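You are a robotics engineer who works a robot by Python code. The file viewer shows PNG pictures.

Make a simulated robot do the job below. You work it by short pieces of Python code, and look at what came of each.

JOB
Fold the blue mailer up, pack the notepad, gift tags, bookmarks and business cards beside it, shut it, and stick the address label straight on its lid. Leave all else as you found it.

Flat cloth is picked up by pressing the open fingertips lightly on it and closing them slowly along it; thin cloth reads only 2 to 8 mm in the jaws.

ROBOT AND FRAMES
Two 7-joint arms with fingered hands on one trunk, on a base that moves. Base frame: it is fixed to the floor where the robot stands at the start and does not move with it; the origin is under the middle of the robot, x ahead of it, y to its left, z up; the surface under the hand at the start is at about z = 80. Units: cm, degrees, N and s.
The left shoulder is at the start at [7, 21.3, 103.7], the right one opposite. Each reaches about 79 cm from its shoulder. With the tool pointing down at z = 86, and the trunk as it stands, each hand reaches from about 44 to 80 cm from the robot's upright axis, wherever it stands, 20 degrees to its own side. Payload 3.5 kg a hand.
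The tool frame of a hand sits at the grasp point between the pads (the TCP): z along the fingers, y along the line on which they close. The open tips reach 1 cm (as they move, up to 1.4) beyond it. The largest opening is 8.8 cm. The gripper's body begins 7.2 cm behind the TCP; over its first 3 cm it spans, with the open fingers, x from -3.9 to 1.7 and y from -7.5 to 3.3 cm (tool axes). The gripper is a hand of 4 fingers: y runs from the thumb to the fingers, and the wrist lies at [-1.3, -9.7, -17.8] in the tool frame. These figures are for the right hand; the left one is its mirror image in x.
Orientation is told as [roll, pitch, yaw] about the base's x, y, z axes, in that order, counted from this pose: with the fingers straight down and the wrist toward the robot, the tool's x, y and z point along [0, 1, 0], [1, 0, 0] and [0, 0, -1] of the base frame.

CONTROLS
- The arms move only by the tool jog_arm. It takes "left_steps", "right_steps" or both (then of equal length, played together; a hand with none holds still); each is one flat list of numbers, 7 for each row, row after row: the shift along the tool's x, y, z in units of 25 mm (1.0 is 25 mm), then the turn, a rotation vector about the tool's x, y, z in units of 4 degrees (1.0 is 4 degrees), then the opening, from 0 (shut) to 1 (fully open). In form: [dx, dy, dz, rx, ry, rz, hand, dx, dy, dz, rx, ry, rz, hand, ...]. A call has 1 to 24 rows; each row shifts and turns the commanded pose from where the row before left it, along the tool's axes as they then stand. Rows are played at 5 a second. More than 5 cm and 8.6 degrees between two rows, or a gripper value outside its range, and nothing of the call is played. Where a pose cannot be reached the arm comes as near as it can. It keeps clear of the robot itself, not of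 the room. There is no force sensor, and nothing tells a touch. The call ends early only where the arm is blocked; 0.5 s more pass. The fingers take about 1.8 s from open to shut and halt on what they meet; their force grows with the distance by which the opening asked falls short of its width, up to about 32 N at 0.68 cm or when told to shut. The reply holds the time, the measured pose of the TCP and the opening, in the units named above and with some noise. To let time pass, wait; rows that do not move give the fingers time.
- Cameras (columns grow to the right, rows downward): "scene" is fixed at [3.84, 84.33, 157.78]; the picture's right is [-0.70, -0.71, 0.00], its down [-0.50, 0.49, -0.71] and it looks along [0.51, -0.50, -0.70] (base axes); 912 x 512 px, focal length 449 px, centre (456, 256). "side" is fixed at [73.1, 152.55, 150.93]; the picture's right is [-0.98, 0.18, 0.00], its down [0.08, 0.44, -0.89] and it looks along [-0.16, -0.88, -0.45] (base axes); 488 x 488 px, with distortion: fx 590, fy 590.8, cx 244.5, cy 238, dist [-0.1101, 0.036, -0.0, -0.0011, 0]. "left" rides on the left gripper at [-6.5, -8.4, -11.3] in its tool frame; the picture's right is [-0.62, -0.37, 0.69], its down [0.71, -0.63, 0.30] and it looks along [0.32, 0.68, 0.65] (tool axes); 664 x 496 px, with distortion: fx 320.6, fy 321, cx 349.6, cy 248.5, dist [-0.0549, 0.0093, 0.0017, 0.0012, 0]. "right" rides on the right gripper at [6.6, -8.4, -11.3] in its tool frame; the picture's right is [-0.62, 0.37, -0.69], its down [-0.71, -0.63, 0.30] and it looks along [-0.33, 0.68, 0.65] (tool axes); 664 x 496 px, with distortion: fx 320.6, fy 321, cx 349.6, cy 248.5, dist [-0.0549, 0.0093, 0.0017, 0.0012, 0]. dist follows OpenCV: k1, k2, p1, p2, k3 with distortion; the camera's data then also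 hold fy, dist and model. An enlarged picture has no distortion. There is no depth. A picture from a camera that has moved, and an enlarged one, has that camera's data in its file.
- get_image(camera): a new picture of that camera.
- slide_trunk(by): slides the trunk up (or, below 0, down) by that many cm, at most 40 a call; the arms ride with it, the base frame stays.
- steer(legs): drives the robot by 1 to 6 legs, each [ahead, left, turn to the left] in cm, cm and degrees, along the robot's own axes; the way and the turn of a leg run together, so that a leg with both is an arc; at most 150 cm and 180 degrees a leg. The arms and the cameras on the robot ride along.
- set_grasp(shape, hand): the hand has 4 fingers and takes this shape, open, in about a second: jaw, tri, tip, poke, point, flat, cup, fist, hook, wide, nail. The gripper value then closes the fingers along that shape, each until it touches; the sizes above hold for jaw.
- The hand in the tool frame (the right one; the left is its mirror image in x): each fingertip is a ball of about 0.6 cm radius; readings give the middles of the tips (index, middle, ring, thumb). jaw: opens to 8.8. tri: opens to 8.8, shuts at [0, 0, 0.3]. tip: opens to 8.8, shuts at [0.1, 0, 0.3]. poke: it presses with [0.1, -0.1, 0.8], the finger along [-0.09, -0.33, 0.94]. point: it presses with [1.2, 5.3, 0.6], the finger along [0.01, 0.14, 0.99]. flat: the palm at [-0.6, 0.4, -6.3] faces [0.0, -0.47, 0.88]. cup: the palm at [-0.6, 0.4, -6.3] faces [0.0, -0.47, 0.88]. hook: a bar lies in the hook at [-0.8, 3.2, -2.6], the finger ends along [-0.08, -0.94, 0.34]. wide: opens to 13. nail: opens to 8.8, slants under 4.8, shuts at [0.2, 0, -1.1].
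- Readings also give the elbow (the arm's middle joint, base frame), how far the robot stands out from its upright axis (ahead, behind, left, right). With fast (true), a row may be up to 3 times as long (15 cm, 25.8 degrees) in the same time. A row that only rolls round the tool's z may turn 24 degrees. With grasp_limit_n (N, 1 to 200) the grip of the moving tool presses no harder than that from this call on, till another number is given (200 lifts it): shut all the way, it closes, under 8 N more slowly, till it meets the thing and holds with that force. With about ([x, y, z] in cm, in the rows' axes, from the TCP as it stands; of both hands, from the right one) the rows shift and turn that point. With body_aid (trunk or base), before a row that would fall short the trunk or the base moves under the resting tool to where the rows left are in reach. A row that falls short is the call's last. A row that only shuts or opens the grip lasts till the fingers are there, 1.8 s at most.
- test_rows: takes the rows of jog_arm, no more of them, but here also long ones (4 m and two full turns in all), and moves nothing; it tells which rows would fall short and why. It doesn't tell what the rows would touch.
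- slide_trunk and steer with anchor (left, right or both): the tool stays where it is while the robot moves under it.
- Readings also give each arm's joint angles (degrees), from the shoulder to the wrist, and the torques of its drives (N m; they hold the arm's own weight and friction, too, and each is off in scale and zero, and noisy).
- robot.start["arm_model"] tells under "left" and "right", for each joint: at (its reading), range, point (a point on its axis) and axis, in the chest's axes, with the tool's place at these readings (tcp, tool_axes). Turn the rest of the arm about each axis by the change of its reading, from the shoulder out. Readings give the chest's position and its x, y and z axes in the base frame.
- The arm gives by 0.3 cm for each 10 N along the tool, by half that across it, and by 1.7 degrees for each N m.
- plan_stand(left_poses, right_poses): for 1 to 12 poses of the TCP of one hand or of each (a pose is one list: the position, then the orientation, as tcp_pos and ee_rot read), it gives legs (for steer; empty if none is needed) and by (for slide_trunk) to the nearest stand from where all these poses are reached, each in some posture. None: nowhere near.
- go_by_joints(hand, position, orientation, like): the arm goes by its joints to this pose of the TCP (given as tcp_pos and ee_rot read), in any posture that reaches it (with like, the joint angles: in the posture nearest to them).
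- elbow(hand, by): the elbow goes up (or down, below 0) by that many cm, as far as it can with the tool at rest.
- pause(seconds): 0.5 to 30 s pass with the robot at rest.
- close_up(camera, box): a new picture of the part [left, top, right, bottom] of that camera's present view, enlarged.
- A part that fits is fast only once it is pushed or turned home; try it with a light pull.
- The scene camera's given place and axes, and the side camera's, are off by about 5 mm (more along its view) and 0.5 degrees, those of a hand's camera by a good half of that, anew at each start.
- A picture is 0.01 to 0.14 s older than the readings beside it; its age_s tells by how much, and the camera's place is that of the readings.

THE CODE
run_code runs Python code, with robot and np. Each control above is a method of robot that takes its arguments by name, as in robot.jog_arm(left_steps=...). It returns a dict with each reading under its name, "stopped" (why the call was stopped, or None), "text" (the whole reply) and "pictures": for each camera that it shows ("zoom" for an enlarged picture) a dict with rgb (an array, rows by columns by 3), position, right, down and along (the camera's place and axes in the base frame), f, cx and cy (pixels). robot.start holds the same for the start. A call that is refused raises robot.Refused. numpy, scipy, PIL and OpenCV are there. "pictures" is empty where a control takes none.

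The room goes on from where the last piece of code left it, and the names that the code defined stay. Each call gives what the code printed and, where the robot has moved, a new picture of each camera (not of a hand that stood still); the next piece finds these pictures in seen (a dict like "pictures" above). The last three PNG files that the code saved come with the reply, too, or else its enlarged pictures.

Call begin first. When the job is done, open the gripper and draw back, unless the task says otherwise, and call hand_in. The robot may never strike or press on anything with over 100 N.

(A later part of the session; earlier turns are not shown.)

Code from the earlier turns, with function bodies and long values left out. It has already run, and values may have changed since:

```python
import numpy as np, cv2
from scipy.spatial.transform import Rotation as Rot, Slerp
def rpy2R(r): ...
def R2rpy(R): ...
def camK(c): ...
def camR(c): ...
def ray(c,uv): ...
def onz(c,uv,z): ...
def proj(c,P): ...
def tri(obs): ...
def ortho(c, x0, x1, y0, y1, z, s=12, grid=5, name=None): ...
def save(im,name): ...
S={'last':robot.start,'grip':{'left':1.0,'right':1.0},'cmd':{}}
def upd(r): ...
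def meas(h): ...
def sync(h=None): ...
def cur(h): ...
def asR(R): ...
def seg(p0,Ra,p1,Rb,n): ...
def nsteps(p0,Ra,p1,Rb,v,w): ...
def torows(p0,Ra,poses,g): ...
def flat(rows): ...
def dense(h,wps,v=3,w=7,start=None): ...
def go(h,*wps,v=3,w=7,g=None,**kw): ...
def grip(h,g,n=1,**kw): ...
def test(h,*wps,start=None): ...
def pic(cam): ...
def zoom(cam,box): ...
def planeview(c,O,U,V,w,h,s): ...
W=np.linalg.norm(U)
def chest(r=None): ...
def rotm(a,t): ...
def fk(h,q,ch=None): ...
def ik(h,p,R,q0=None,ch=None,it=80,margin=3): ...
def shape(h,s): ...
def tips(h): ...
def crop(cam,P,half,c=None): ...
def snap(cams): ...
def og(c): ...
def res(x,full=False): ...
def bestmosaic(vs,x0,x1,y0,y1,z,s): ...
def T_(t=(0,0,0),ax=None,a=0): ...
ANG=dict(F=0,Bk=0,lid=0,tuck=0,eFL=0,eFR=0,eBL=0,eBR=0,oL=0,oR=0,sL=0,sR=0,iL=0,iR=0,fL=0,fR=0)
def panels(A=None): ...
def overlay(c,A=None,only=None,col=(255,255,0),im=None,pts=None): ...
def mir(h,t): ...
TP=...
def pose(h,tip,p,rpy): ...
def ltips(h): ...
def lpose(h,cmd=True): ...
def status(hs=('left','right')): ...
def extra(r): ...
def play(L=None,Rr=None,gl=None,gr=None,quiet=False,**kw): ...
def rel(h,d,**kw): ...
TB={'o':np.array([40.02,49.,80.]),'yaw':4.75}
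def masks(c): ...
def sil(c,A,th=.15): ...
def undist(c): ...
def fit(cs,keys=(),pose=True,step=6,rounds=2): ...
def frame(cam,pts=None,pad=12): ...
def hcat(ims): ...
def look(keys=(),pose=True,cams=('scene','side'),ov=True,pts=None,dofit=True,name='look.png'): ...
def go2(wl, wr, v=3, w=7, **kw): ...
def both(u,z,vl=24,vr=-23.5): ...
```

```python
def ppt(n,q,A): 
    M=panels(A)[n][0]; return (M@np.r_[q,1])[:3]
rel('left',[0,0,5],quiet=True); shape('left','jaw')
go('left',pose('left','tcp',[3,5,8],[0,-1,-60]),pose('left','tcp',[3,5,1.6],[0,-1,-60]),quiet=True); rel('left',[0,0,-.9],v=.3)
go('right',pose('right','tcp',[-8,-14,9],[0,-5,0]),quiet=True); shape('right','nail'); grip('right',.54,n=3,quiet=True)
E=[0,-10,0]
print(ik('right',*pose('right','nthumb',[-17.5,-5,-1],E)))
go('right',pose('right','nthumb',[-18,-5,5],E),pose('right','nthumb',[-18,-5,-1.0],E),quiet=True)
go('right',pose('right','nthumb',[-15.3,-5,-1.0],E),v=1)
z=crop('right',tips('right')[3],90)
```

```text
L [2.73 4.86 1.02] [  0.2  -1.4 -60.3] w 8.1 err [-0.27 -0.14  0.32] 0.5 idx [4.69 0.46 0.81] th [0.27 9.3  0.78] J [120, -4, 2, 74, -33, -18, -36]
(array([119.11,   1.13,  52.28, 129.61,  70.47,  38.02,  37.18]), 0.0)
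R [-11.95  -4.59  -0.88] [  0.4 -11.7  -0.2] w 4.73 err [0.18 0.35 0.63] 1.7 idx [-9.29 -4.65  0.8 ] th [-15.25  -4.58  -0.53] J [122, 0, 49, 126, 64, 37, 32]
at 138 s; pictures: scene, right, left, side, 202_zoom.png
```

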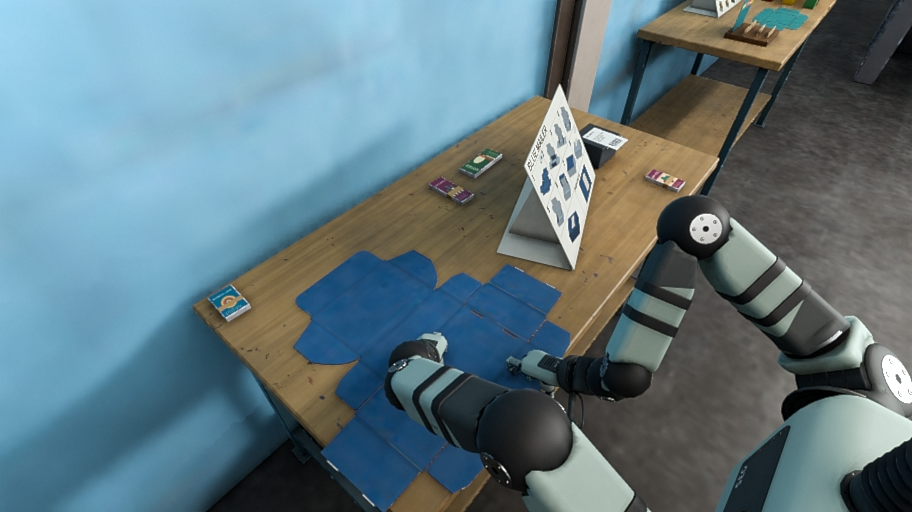

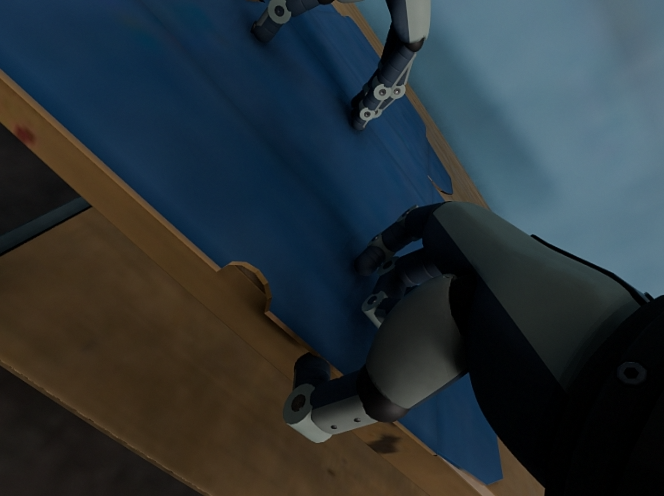

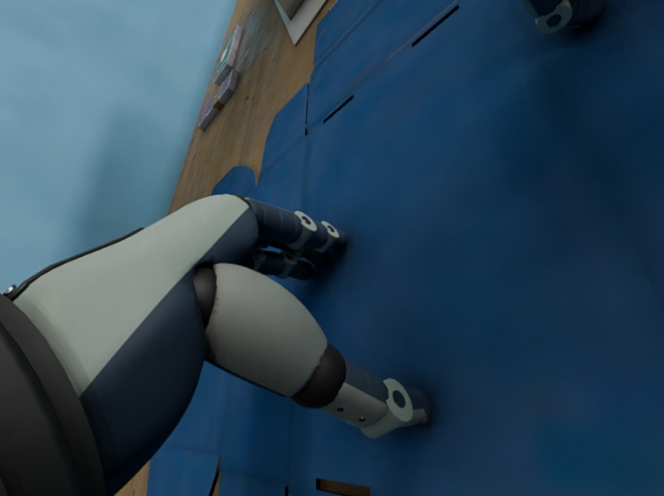

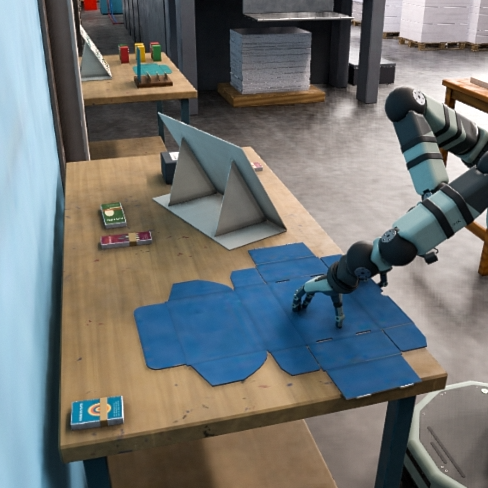

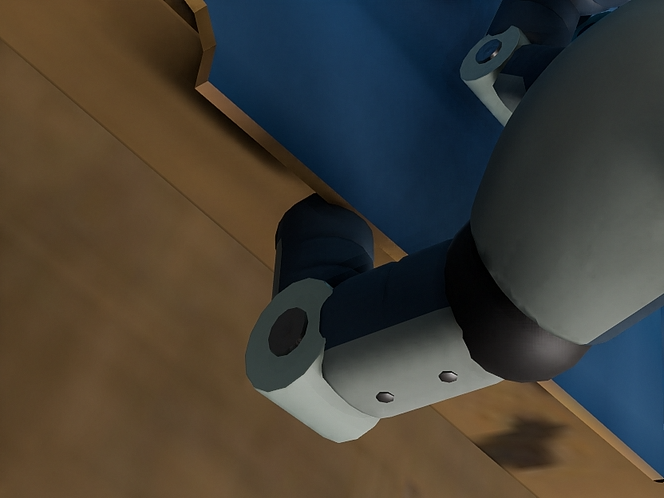

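```python
rel('right',[-.5,0,1.5],quiet=True); rel('right',[-2,0,1.5])
cs=look()
def TL(P): return (np.array(P)-TB['o'])@Rot.from_euler('z',TB['yaw'],degrees=True).as_matrix()
for v in (-12,-5,0,5,12): print(v,TL(W([-15.92,v,0])))
print(S['last']['left_joint torques'],S['last']['left_fingertips'])
```

```text
R [-14.28  -4.59   1.46] [  0.1 -10.   -0.1] w 4.84 err [ 0.35  0.35 -0.03] 0.1 idx [-11.48  -4.56   3.04] th [-17.44  -4.58   2.03] J [128, 0, 53, 132, 66, 32, 38]
B [38.68 49.09 80.  ] 7.57 table frame [-1.33  0.21] {}
-12 [-16.64 -12.56   0.  ]
-5 [-16.98  -5.57   0.  ]
0 [-17.23  -0.58   0.  ]
5 [-17.48   4.42   0.  ]
12 [-17.82  11.41   0.  ]
[12.23, 1.04, -0.45, -2.1, 0.24, -0.26, -0.05] [[-0.48, 4.79, 0.33], [0.97, 4.92, 0.36], [2.31, 5.04, -0.04], [-0.12, -4.61, 0.07]]
at 142 s; pictures: scene, right, side, look.png
```

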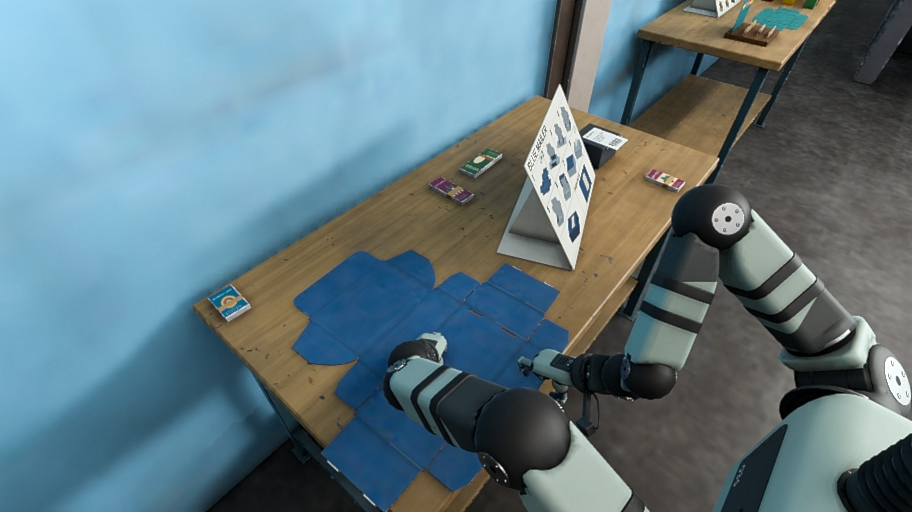

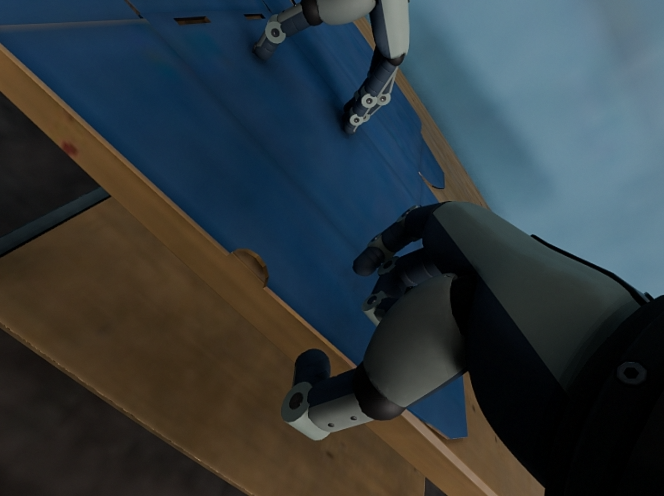

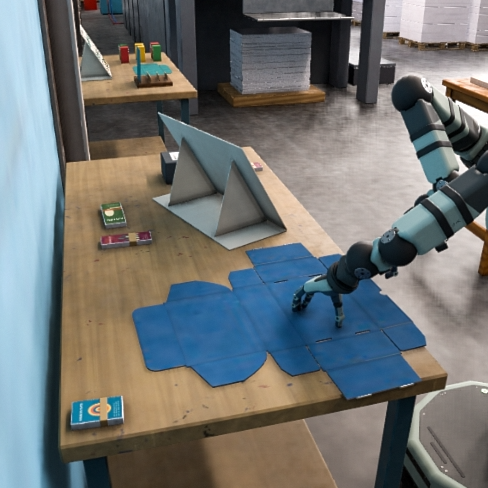

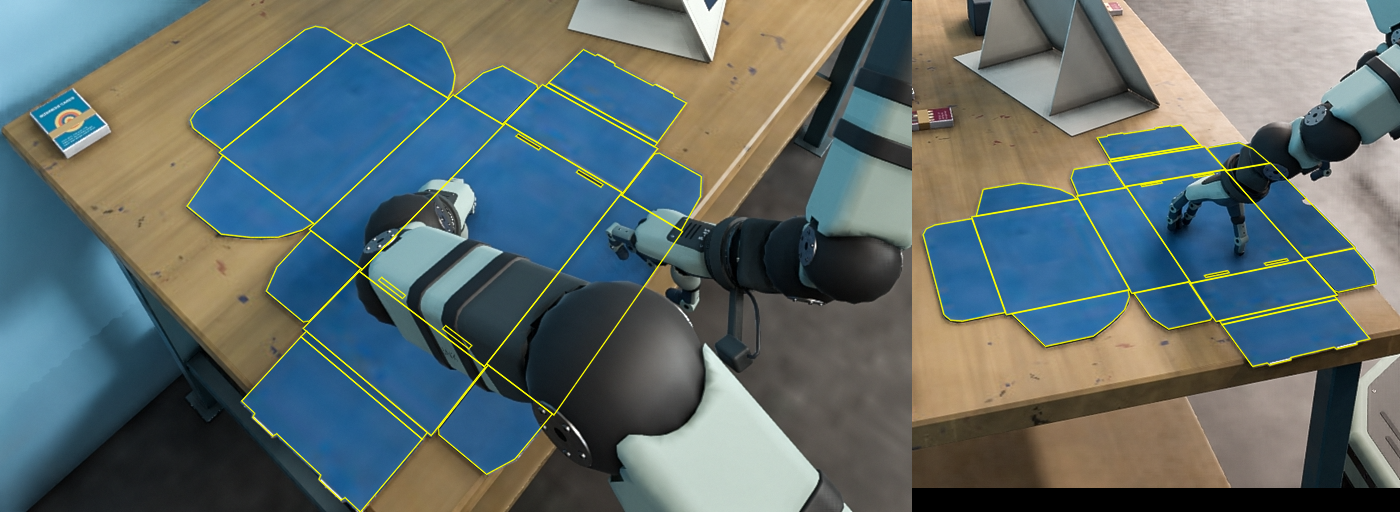

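```python
E=[0,-22,15]
print(ik('right',*pose('right','nthumb',[-18,2.5,-1],E)))
go('right',pose('right','nthumb',[-18,2.3,2],E),pose('right','nthumb',[-18,2.3,-.9],E),v=2)
go('right',pose('right','nthumb',[-15.6,2.3,-.9],E),v=.8)
go('right',pose('right','nthumb',[-15.6,2.3,.7],E),v=.6)
wp=[pose('right','nthumb',ppt('F',[-r,2.3,-.75],{'F':a}),E) for a,r in ((20,6.9),(30,6.6),(45,6.2))]
go('right',*wp,v=.8)
ANG['F']=45; cs=look(['F','eFL','eFR'])
```

```text
(array([120.01, -10.68,  48.93, 127.  ,  63.34,  54.18,  32.06]), 0.02)
R [-14.63   3.38  -0.6 ] [  0.  -22.2  14.8] w 4.86 err [0.29 0.2  0.14] 0.3 idx [-12.32   4.04   1.54] th [-17.73   2.57  -0.71] J [120, -10, 50, 127, 64, 54, 31]
R [-12.29   3.37  -0.48] [  0.2 -21.9  14.8] w 4.86 err [0.23 0.19 0.26] 0.2 idx [-9.97  4.03  1.64] th [-15.5    2.59  -0.7 ] J [120, -6, 48, 123, 53, 53, 18]
R [-12.43   3.38   0.6 ] [  0.3 -21.8  14.8] w 4.81 err [ 0.09  0.2  -0.26] 0.3 idx [-10.11   4.03   2.72] th [-15.55   2.57   0.41] J [122, -5, 49, 124, 54, 51, 19]
R [-9.84  3.28  4.15] [  0.  -21.9  14.9] w 4.8 err [0.14 0.09 0.01] 0.1 idx [-7.52  3.94  6.27] th [-13.06   2.48   4.  ] J [127, 0, 50, 122, 47, 44, 8]
B [39.07 49.18 80.  ] 8.27 table frame [-0.93  0.26] {'F': 41.2, 'eFL': 1.3, 'eFR': 0.3}
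at 151 s; pictures: scene, right, side, look.png
```

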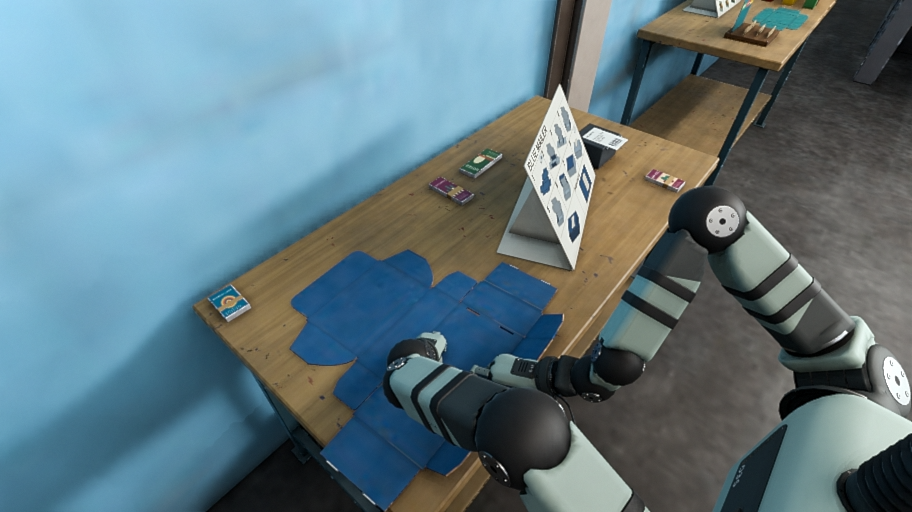

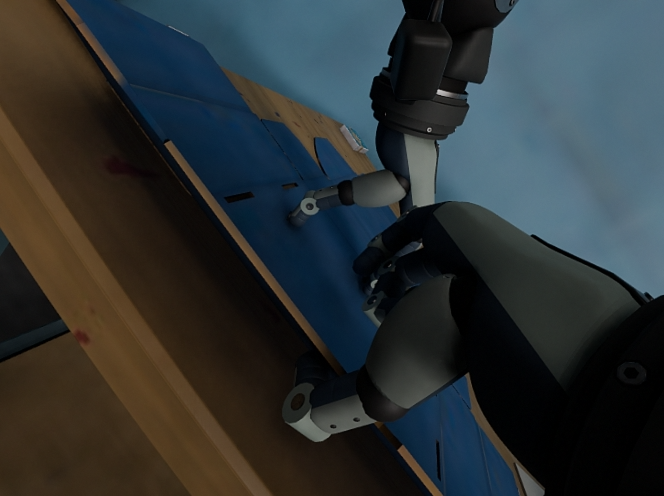

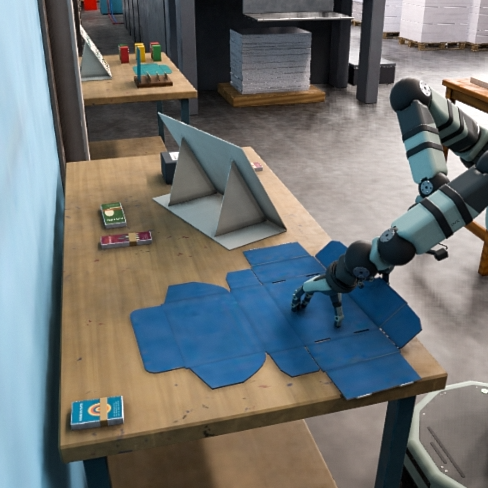

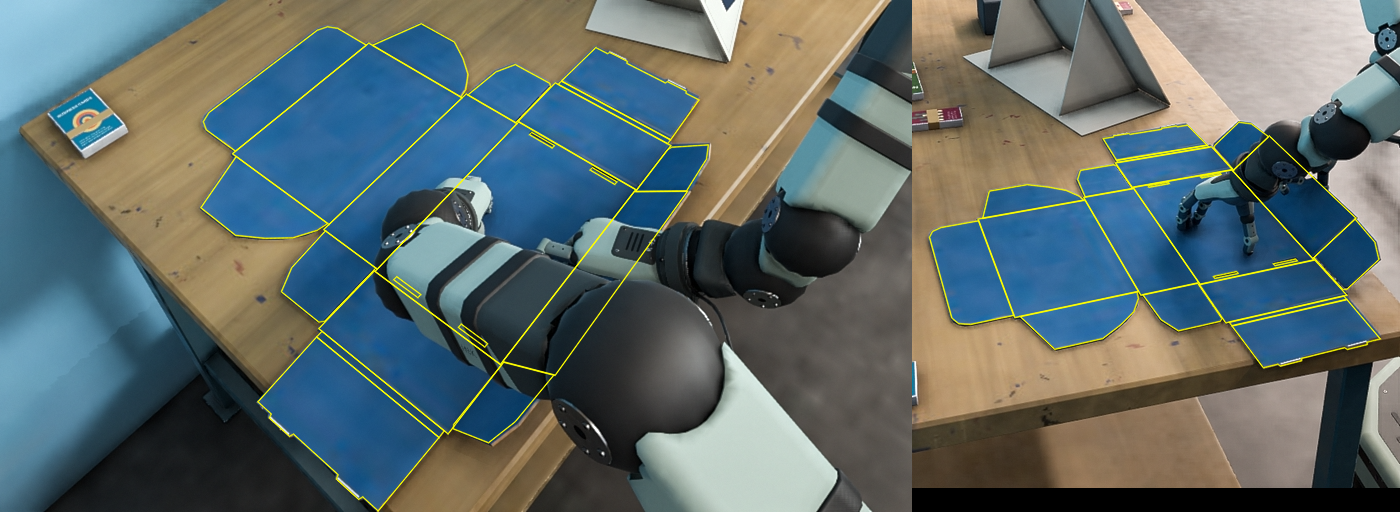

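```python
E=[0,-15,8]
go('right',pose('right','nthumb',ppt('F',[-6.2,-4,-.75],{'F':42}),E),v=1.5)
wp=[pose('right','nthumb',ppt('F',[-6.2,-4,-.75],{'F':a}),E) for a in range(50,96,5)]
go('right',*wp,v=.8)
ANG['F']=95; cs=look(['F'],name='a.png'); print(S['last']['right_joint torques'])
wp=[pose('right','nthumb',ppt('F',[-6.2,-4,-.75],{'F':a}),E) for a in range(90,29,-10)]
go('right',*wp,v=1.2); print(S['last']['right_joint torques'])
ANG['F']=70; cs=look(['F'],name='b.png')
```

```text
R [-9.94 -3.29  3.42] [  0.  -15.3   7.9] w 4.75 err [ 0.16  0.21 -0.06] 0.3 idx [-7.33 -2.89  5.25] th [-13.06  -3.76   3.76] J [129, 10, 46, 124, 44, 38, 4]
R [-5.11 -3.5   6.17] [ -0.  -15.3   8. ] w 4.75 err [0.08 0.   0.04] 0.3 idx [-2.51 -3.09  8.  ] th [-8.24 -3.97  6.51] J [129, 12, 46, 114, 39, 29, -7]
B [40.72 48.87 80.  ] 14.77 table frame [ 0.69 -0.18] {'F': 81.9}
[14.01, 2.04, 4.82, -3.78, -0.69, 1.36, 0.2]
R [-10.61  -3.27   2.4 ] [  0.1 -15.1   8. ] w 4.77 err [0.12 0.23 0.06] 0.1 idx [-8.   -2.86  4.22] th [-13.74  -3.74   2.75] J [126, 19, 42, 122, 29, 38, -19]
[11.61, -0.36, 4.28, -1.85, -0.55, 0.55, 0.14]
B [41.36 48.72 80.  ] 17.27 table frame [ 1.31 -0.39] {'F': 49.1}
at 163 s; pictures: scene, right, side, a.png, b.png
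```

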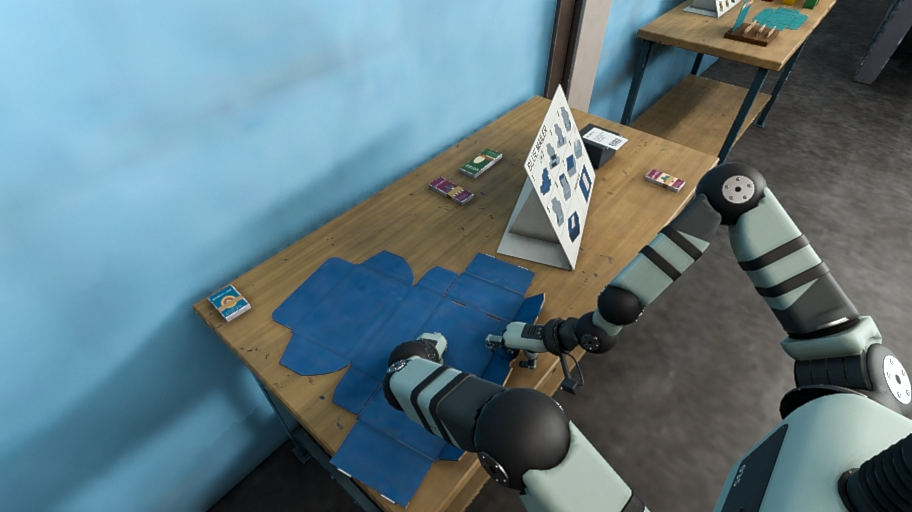

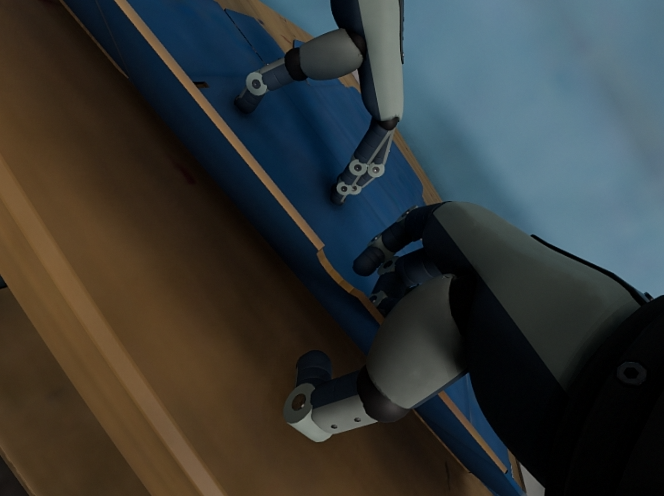

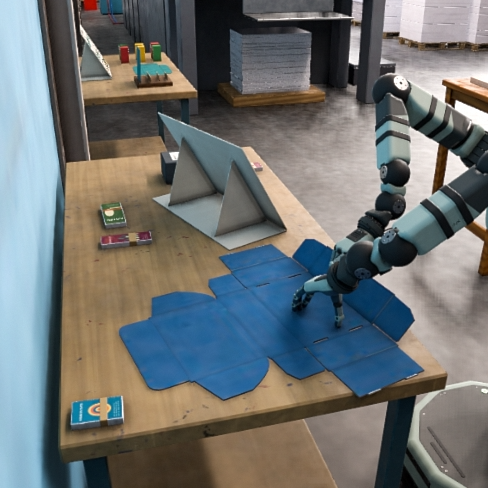

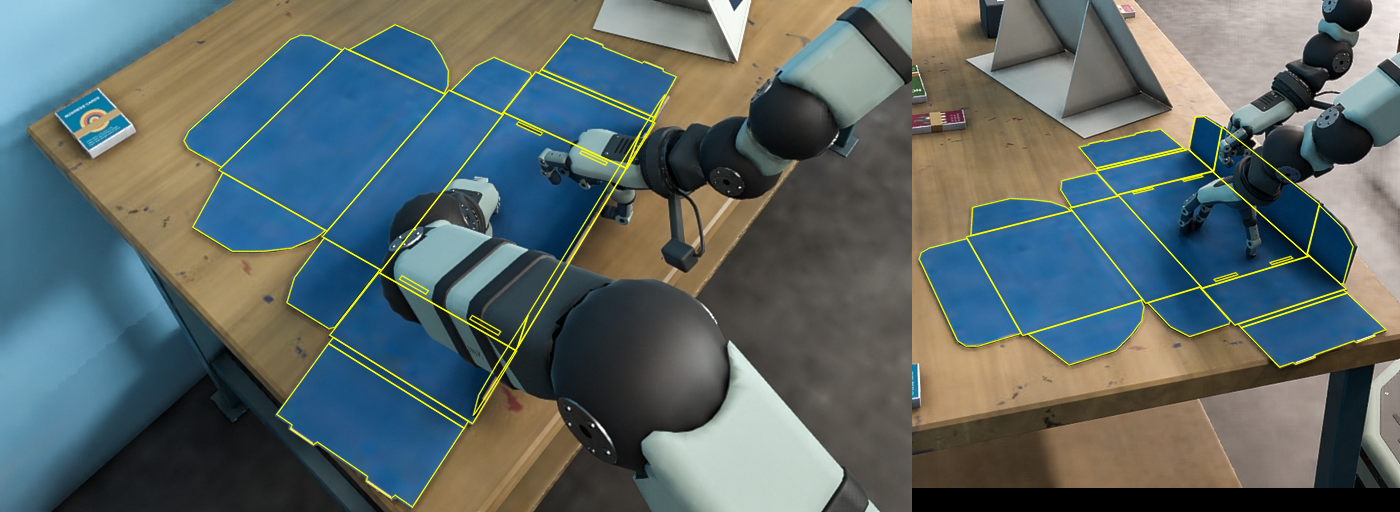

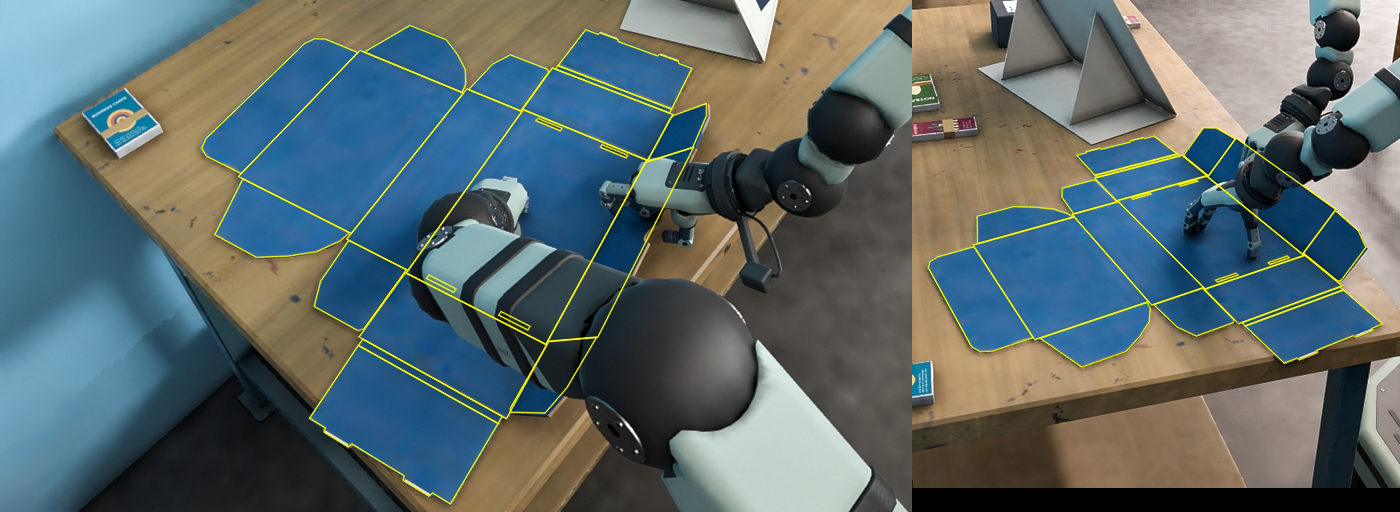

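```python
rel('right',[0,0,1.5],quiet=True); rel('right',[-.5,0,3],quiet=True); rel('right',[0,-3,7])
cs=look(['F']); print(S['last']['left_joint torques'],S['last']['left_fingertips']); status(['left'])
```

```text
R [-11.71  -5.61  13.99] [  0.1 -15.2   5.5] w 4.77 err [0.23 0.08 0.15] 0.2 idx [-9.09 -5.32 15.82] th [-14.86  -5.95  14.33] J [145, 28, 44, 124, 34, 18, -20]
B [41.36 48.66 80.  ] 17.27 table frame [ 1.31 -0.45] {'F': 49.1}
[12.45, 0.52, -0.46, -2.9, 0.18, -0.11, 0.07] [[-0.48, 4.79, 0.33], [0.88, 5.03, 0.34], [2.31, 5.04, -0.04], [-0.09, -4.54, -0.06]]
L [0.2  5.34 1.15] [  0.   -1.4 -72.5] w 7.68 err [-0.16 -0.17  0.45] 0.5 idx [1.19 0.62 0.94] th [-1.25  9.64  1.1 ] J [120, -4, 2, 73, -33, -19, -36]
at 168 s; pictures: scene, right, side, look.png
```

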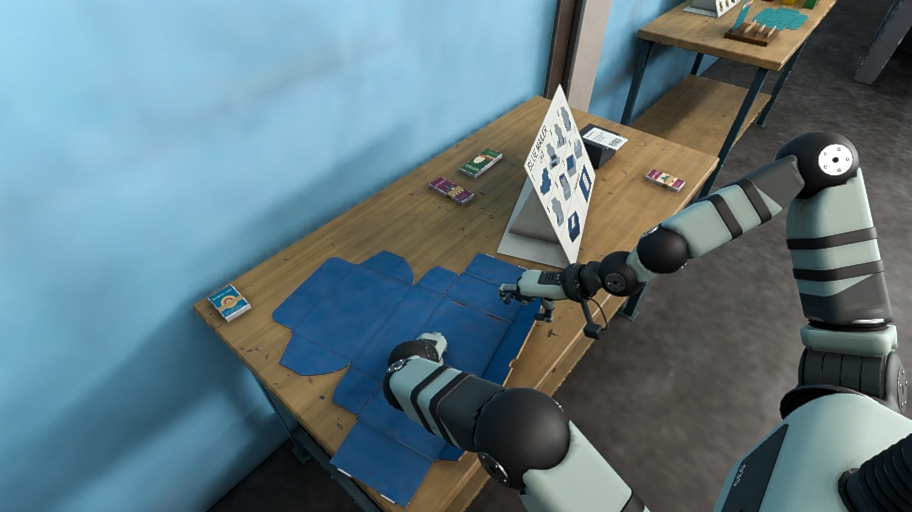

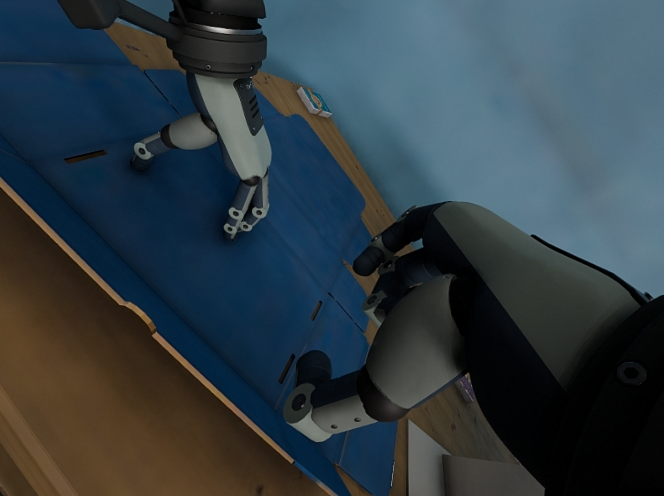

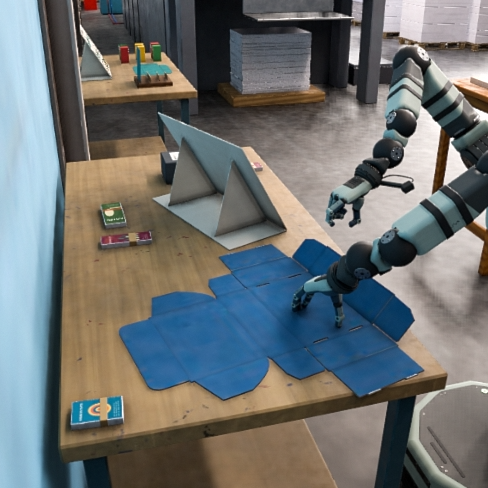

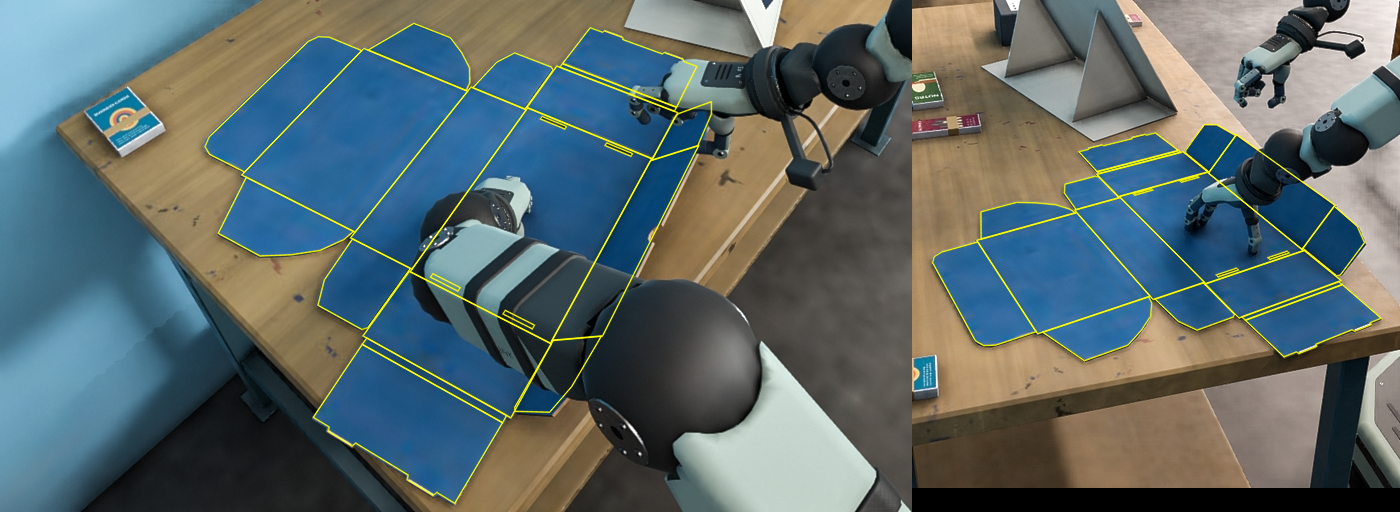

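```python
rel('left',[0,0,3],quiet=True)
EL=[0,-1,-75]
print(ik('left',*pose('left','tcp',[3,0,1],EL)))
go('left',pose('left','tcp',[3,0,3.5],EL),pose('left','tcp',[3,0,1.6],EL),quiet=True); rel('left',[0,0,-.9],v=.3)
print(S['last']['left_joint torques'],S['last']['left_fingertips'])
rel('left',[0,0,-.5],v=.25); print(S['last']['left_joint torques'],S['last']['left_fingertips'])
shape('right','point')
E=[0,-20,12]
for a in (45,90,130): print(ik('right',*pose('right','point',ppt('F',[-6.4,-1.5,-.75],{'F':a}),E)))
go('right',pose('right','point',[-16,-2,10],E),pose('right','point',[-15.5,-2,4.3],E))
```

```text
(array([108.54,  -6.67,   6.48,  48.74, -30.97, -31.57, -31.31]), 0.01)
L [ 2.76 -0.02  1.13] [ -0.3  -1.4 -75. ] w 8.73 err [-0.24 -0.02  0.43] 0.5 idx [ 3.54 -4.78  0.92] th [1.49 4.81 0.88] J [109, -7, 7, 50, -31, -31, -31]
[13.3, 1.07, 0.19, -3.91, 0.01, 0.01, -0.05] [[-0.48, 4.79, 0.33], [0.89, 4.99, 0.32], [2.31, 5.04, -0.04], [0.03, -5.0, 0.13]]
L [ 2.79 -0.22  1.06] [  0.2  -1.9 -75. ] w 8.61 err [-0.21 -0.22  0.86] 0.9 idx [ 3.57 -4.98  0.89] th [1.36 4.68 0.72] J [109, -7, 7, 50, -31, -30, -32]
[10.29, -0.07, -1.21, -1.71, 0.84, -0.34, -0.06] [[-0.48, 4.79, 0.33], [0.9, 4.9, 0.35], [2.31, 5.04, -0.04], [-0.11, -5.11, 0.17]]
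(array([124.54,  35.67,  37.43, 137.25,  14.15,  49.23, -43.94]), 0.0)
(array([128.32,  31.53,  39.06, 129.18,  17.19,  39.94, -38.43]), 0.05)
(array([124.06,  27.74,  39.27, 118.95,  13.81,  35.25, -40.81]), 0.03)
R [-19.6   -4.04   8.93] [  0.1 -19.4  11.4] w 0.0 err [0.37 0.03 6.11] 0.8 idx [-14.89  -2.03  10.7 ] th [-18.22  -2.24  11.9 ] J [140, 38, 44, 144, 33, 39, -25]
at 177 s; pictures: scene, right, left, side
```

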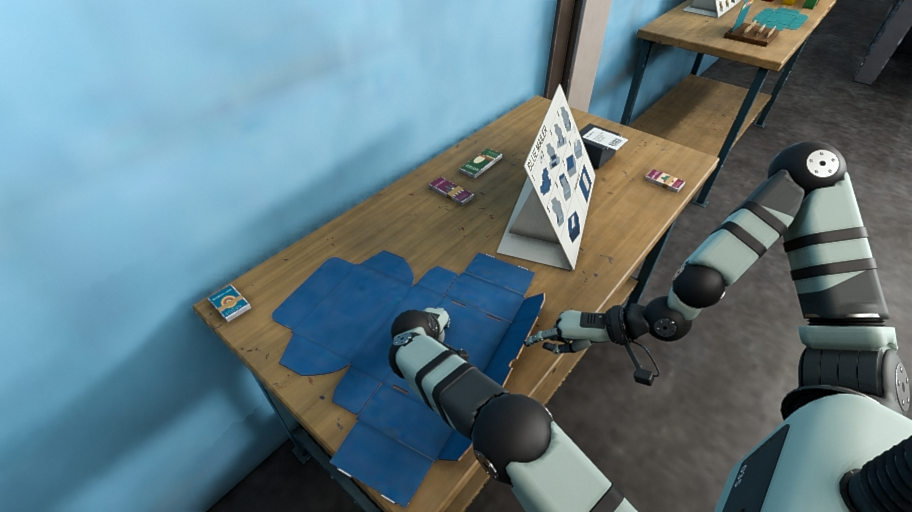

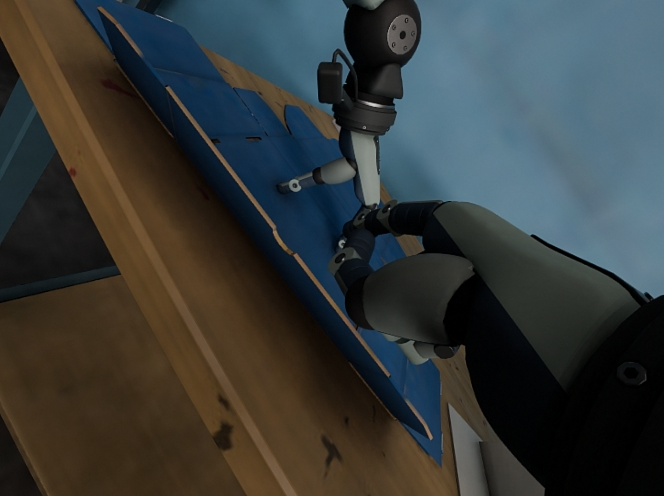

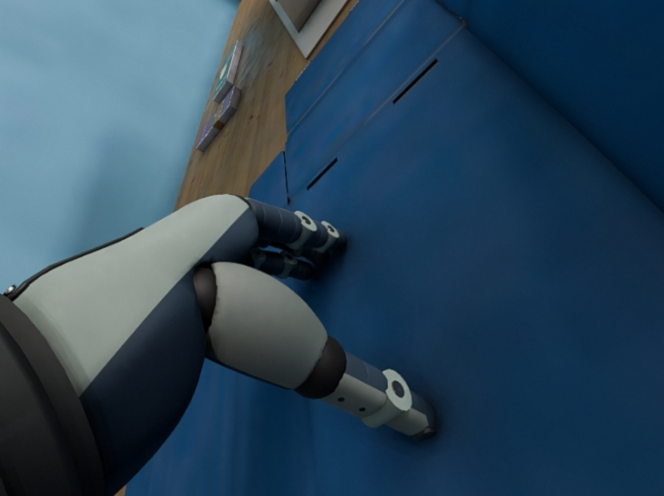

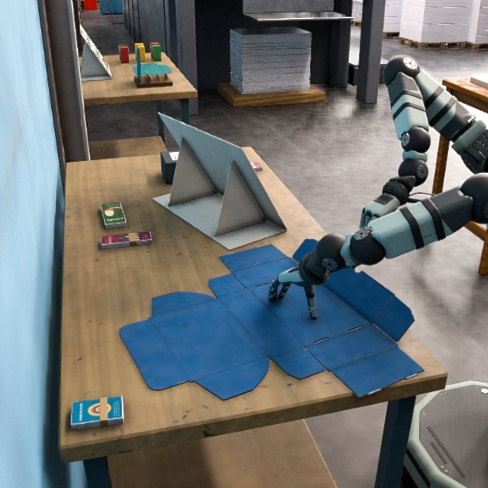

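```python
r=S['last']; print([k for k in r]); print(r['text'][-700:]); print(r['stopped'])
```

```text
['stopped', 'text', 'time_s', 'left_tcp_pos', 'left_ee_rot', 'left_grip_width', 'left_shape', 'left_fingertips', 'left_joint angles', 'left_joint torques', 'left_elbow', 'right_tcp_pos', 'right_ee_rot', 'right_grip_width', 'right_shape', 'right_fingertips', 'right_joint angles', 'right_joint torques', 'right_elbow', 'right hand out of reach, approached as far as the arm can', "right joints allow a turn about the tool's z of", 'trunk travel left (down, up)', 'robot x, y, heading', 'stands out', 'chest position', 'chest axes', 'pictures']
], [-0.76, -0.63, -4.76], [-2.11, -0.8, -5.14], [1.49, 2.6, -2.23]]
right_joint angles: [139.5, 37.6, 44.1, 144.0, 33.0, 39.2, -24.6]
right_joint torques: [9.47, -1.94, 3.89, -1.94, -0.58, 0.61, 0.21]
right_elbow: [6.98, 8.94, 121.25]
right hand out of reach, approached as far as the arm can: row 4 (row 4: joint 4 at its end (1 is at the shoulder); short by 0.8 cm and 1.0 degrees)
right joints allow a turn about the tool's z of: [0.0, -170.0]
trunk travel left (down, up): [-60.0, 24.0]
robot x, y, heading: [-20.09, 45.03, 4.1]
stands out: [69.8, 26.5, 27.1, 45.2]
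chest position: [-19.99, 45.06, 103.89]
chest axes: [[0.9973, 0.0736, -0.0009], [-0.0736, 0.9973, 0.0003], [0.0009, -0.0003, 1.0]]
None
at 177 s; pictures: none, as the robot has not moved
```

```python
h7=r'''
STD=set(robot.start.keys())
def extra(r):
    return ' | '.join(f'{k}: {r[k]}' for k in r if k not in STD and 'allow a turn' not in k)
def ppt(n,q,A=None): 
    M=panels(A)[n][0]; return (M@np.r_[q,1])[:3]
def TL(P): return (np.array(P)-TB['o'])@Rot.from_euler('z',TB['yaw'],degrees=True).as_matrix()
def go2(wl,wr,v=3,w=7,**kw):
    L=[];Rr=[];a=cur('left');b=cur('right')
    for (pl,Rl),(pr,Rq) in zip(wl,wr):
        n=max(nsteps(*a,pl,Rl,v,w),nsteps(*b,pr,Rq,v,w)); L+=seg(*a,pl,Rl,n); Rr+=seg(*b,pr,Rq,n); a=(pl,Rl); b=(pr,Rq)
    return play(L=L,Rr=Rr,**kw)
'''
open('h7.py','w').write(h7); exec(h7); sync('right')
E=[0,-14,10]
go('right',pose('right','point',[-15.2,-2,8],E),pose('right','point',[-15,-2,4.8],E),v=2)
E=[0,-20,10]
wp=[pose('right','point',ppt('F',[-6.6,-2,-.75],{'F':a}),E) for a in range(55,126,7)]
go('right',*wp,v=1.0)
c1=[frame('scene'),frame('side')]
wp=[pose('right','point',ppt('F',[-6.6,-2,-.75],{'F':a}),E) for a in range(120,59,-10)]
go('right',*wp,v=1.5)
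ANG['F']=120; fit(c1,['F']); save(hcat([overlay(c) for c in c1]),'a.png')
ANG['F']=85; cs=look(['F'],name='b.png')
```

```text
R [-19.64  -3.8    3.88] [ -0.1 -14.3  10.2] w 0.0 err [0.02 0.13 0.05] 0.4 idx [-14.75  -1.88   5.19] th [-17.97  -1.98   6.68] J [131, 33, 43, 141, 32, 42, -24]
R [-9.58 -3.87  4.63] [  0.  -20.5  10.4] w 0.0 err [-0.06  0.04  0.16] 0.7 idx [-4.84 -1.78  6.53] th [-8.22 -2.1   7.63] J [122, 31, 45, 121, 21, 38, -40]
R [-16.54  -3.71   4.11] [  0.1 -20.5  10.2] w 8.07 err [0.1  0.19 0.13] 0.6 idx [-11.79  -1.71   5.97] th [-15.17  -1.96   7.11] J [126, 35, 42, 137, 24, 48, -35]
B [41.36 48.66 80.  ] 17.27 table frame [ 1.31 -0.45] {'F': 128.4}
B [41.36 48.66 80.  ] 17.27 table frame [ 1.31 -0.45] {'F': 88.5}
at 185 s; pictures: scene, right, left, side, a.png, b.png
```

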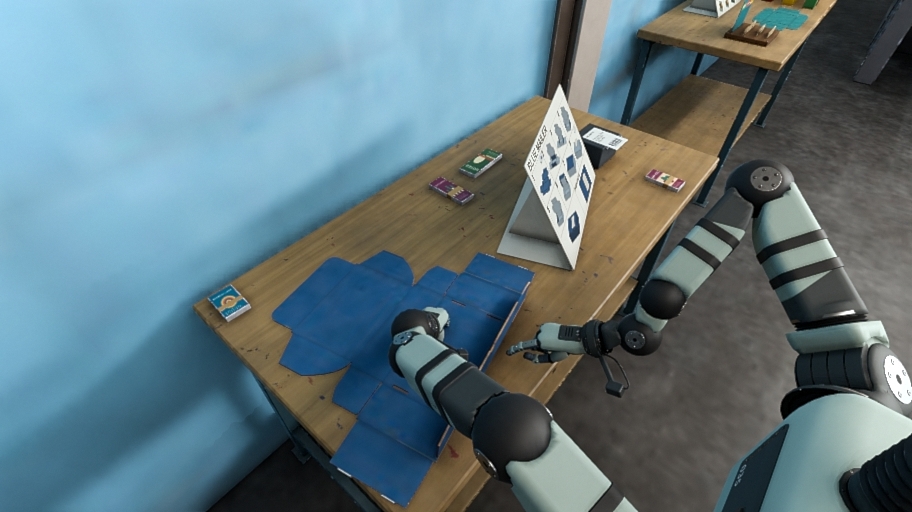

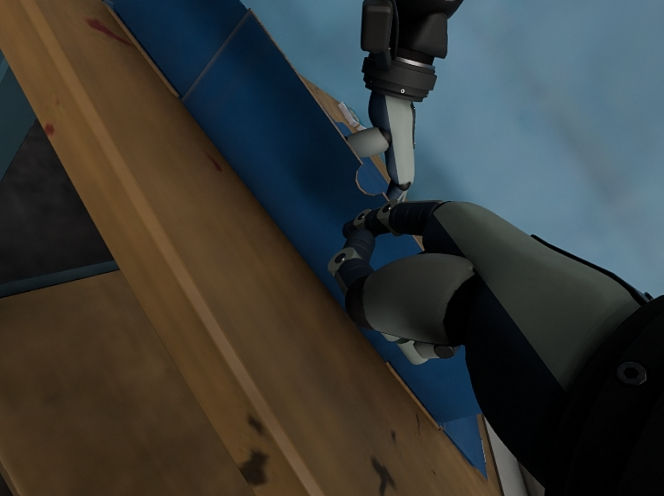

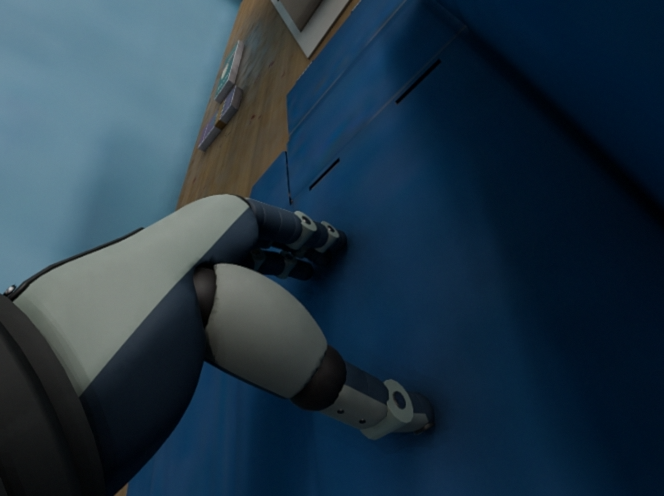

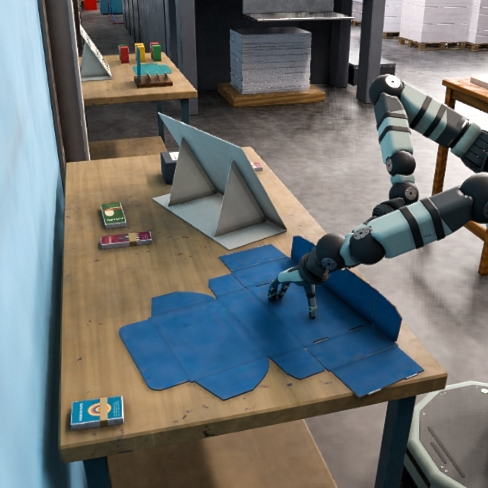

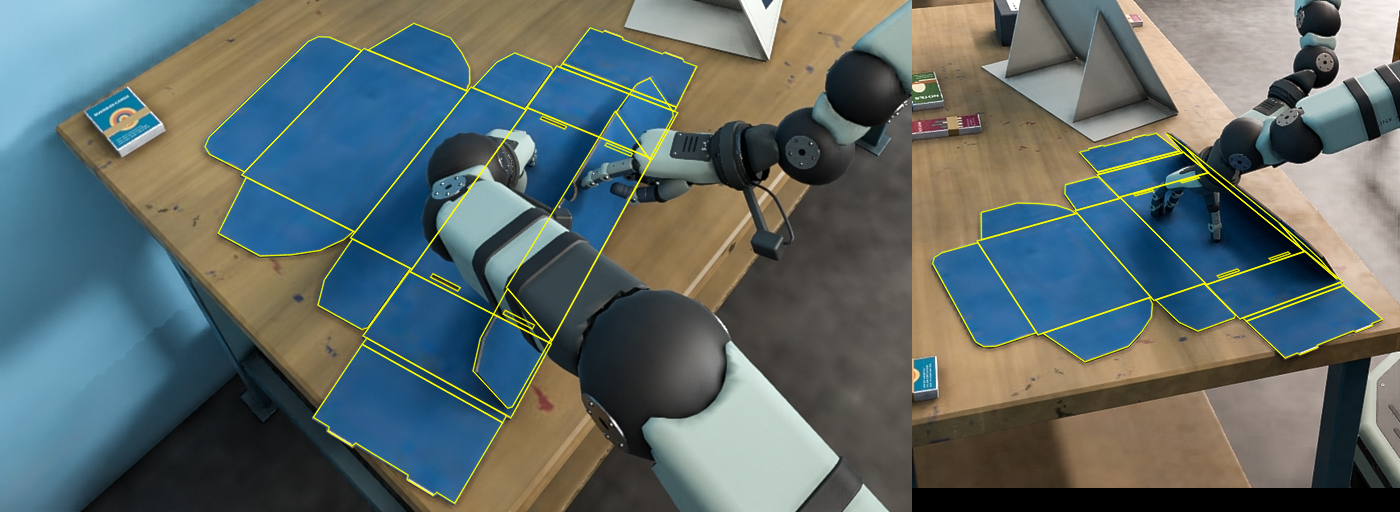

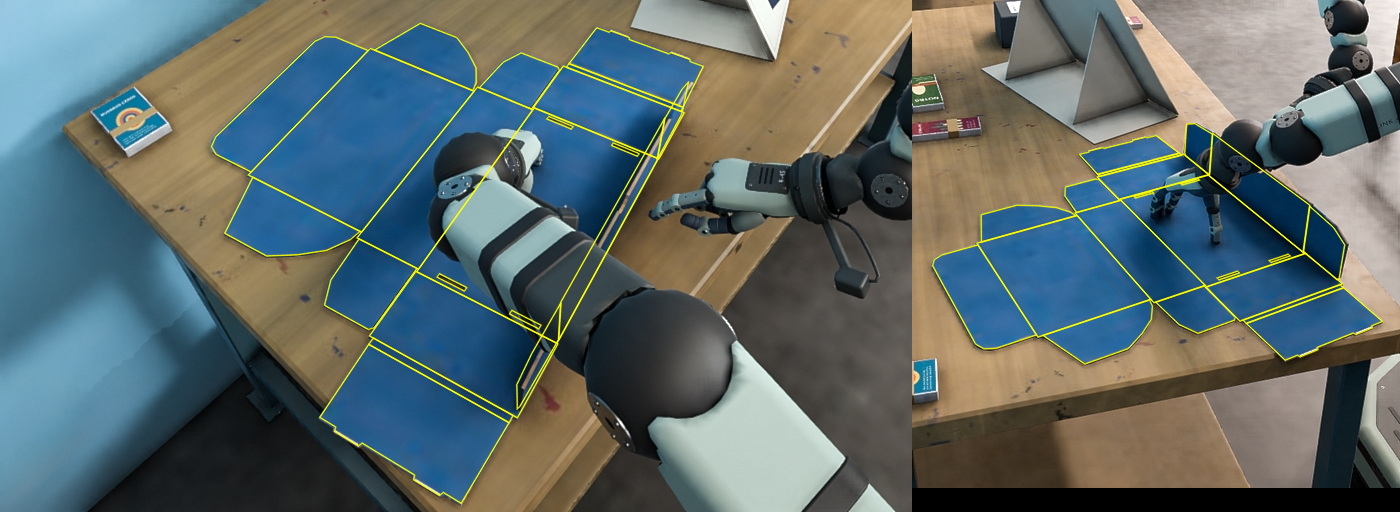

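```python
h8=r'''
def TW(p): return TB['o']+np.array(p,float)@Rot.from_euler('z',TB['yaw'],degrees=True).as_matrix().T
def tpose(h,tip,p,rpy):
    R=Rot.from_euler('z',TB['yaw'],degrees=True).as_matrix()@asR(rpy); t=mir(h,TP[tip]) if isinstance(tip,str) else np.array(tip,float); return (TW(p)-R@t,R)
def carry(h,targets,v=1.2,w=4,dry=False,**kw):
    # targets: (u,v,yaw rel. to table) of the box in the table frame; the hand keeps its place in the box frame
    p,R=cur(h); pl=Lc(p); Rl=BR_().T@R; o=TL(B['o'])[:2]; y=B['yaw']-TB['yaw']; ps=[]
    for u,vv,yy in targets:
        t=np.array([u,vv],float); n=max(1,int(np.ceil(max((np.linalg.norm(t-o)+np.radians(abs(yy-y))*np.linalg.norm(pl[:2]))/v,abs(yy-y)/w))))
        for i in range(1,n+1):
            oi=TW(np.r_[o+(t-o)*i/n,0]); Rz=Rot.from_euler('z',TB['yaw']+y+(yy-y)*i/n,degrees=True).as_matrix(); ps.append((oi+Rz@pl,Rz@Rl))
        o,y=t,yy
    if dry: return ps
    play(**({'L':ps} if h=='left' else {'Rr':ps}),quiet=True,**kw)
    B['o']=TW(np.r_[o,0]); B['yaw']=TB['yaw']+y; status([h])
def chk(h,ps,ch=None,q0=None,every=1):
    q=q0; worst=0; qs=[]
    for p,R in ps[::every]+[ps[-1]]:
        q,e=ik(h,p,R,q,ch); worst=max(worst,e); qs.append(q)
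    qs=np.array(qs); print(h,'worst',worst,'min',qs.min(0).round(),'max',qs.max(0).round()); return q
def tst(h,ps):
    ps=ps if len(ps)<=24 else [ps[int(round(i))] for i in np.linspace(0,len(ps)-1,24)]
    r=robot.test_rows(**{h+'_steps':flat(torows(*cur(h),ps,S['grip'][h]))}); print(h,r['text'].split('\n')[0][:600])
'''
open('h8.py','w').write(h8); exec(h8)
rel('left',[0,0,2],quiet=True); rel('left',[0,0,11],quiet=True)
go('left',tpose('left','tcp',[-6,26,20],[0,0,-10]),quiet=True)
go('right',pose('right','tcp',[-14,-4,8],[0,-8,5]),pose('right','tcp',[-12,-3,12],[0,0,0]),quiet=True)
shape('right','jaw'); grip('right',.5,quiet=True)
go('right',pose('right','tcp',[-8.5,-2.5,12],[0,0,0]),pose('right','tcp',[-8.5,-2.5,5.5],[0,0,0]))
ps=carry('right',[(-2,3,25),(-6.7,3,90)],dry=True); chk('right',ps); tst('right',ps)
cs=look(['F'])
```

```text
R [-8.3  -2.46  5.56] [ 0.  -0.3  0. ] w 4.42 err [0.2  0.04 0.06] 0.3 idx [-5.61 -1.93  5.3 ] th [-11.28  -2.42   5.24] J [129, 15, 49, 106, 42, 8, -14]
right worst 0.05 min [118.  15.  40.  73.   8. -49. -91.] max [129.  25.  49. 109.  41.   7. -17.]
right every row is in reach
B [41.96 48.76 80.  ] 17.77 table frame [ 1.91 -0.4 ] {'F': 87.9}
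at 199 s; pictures: scene, right, left, side, look.png
```

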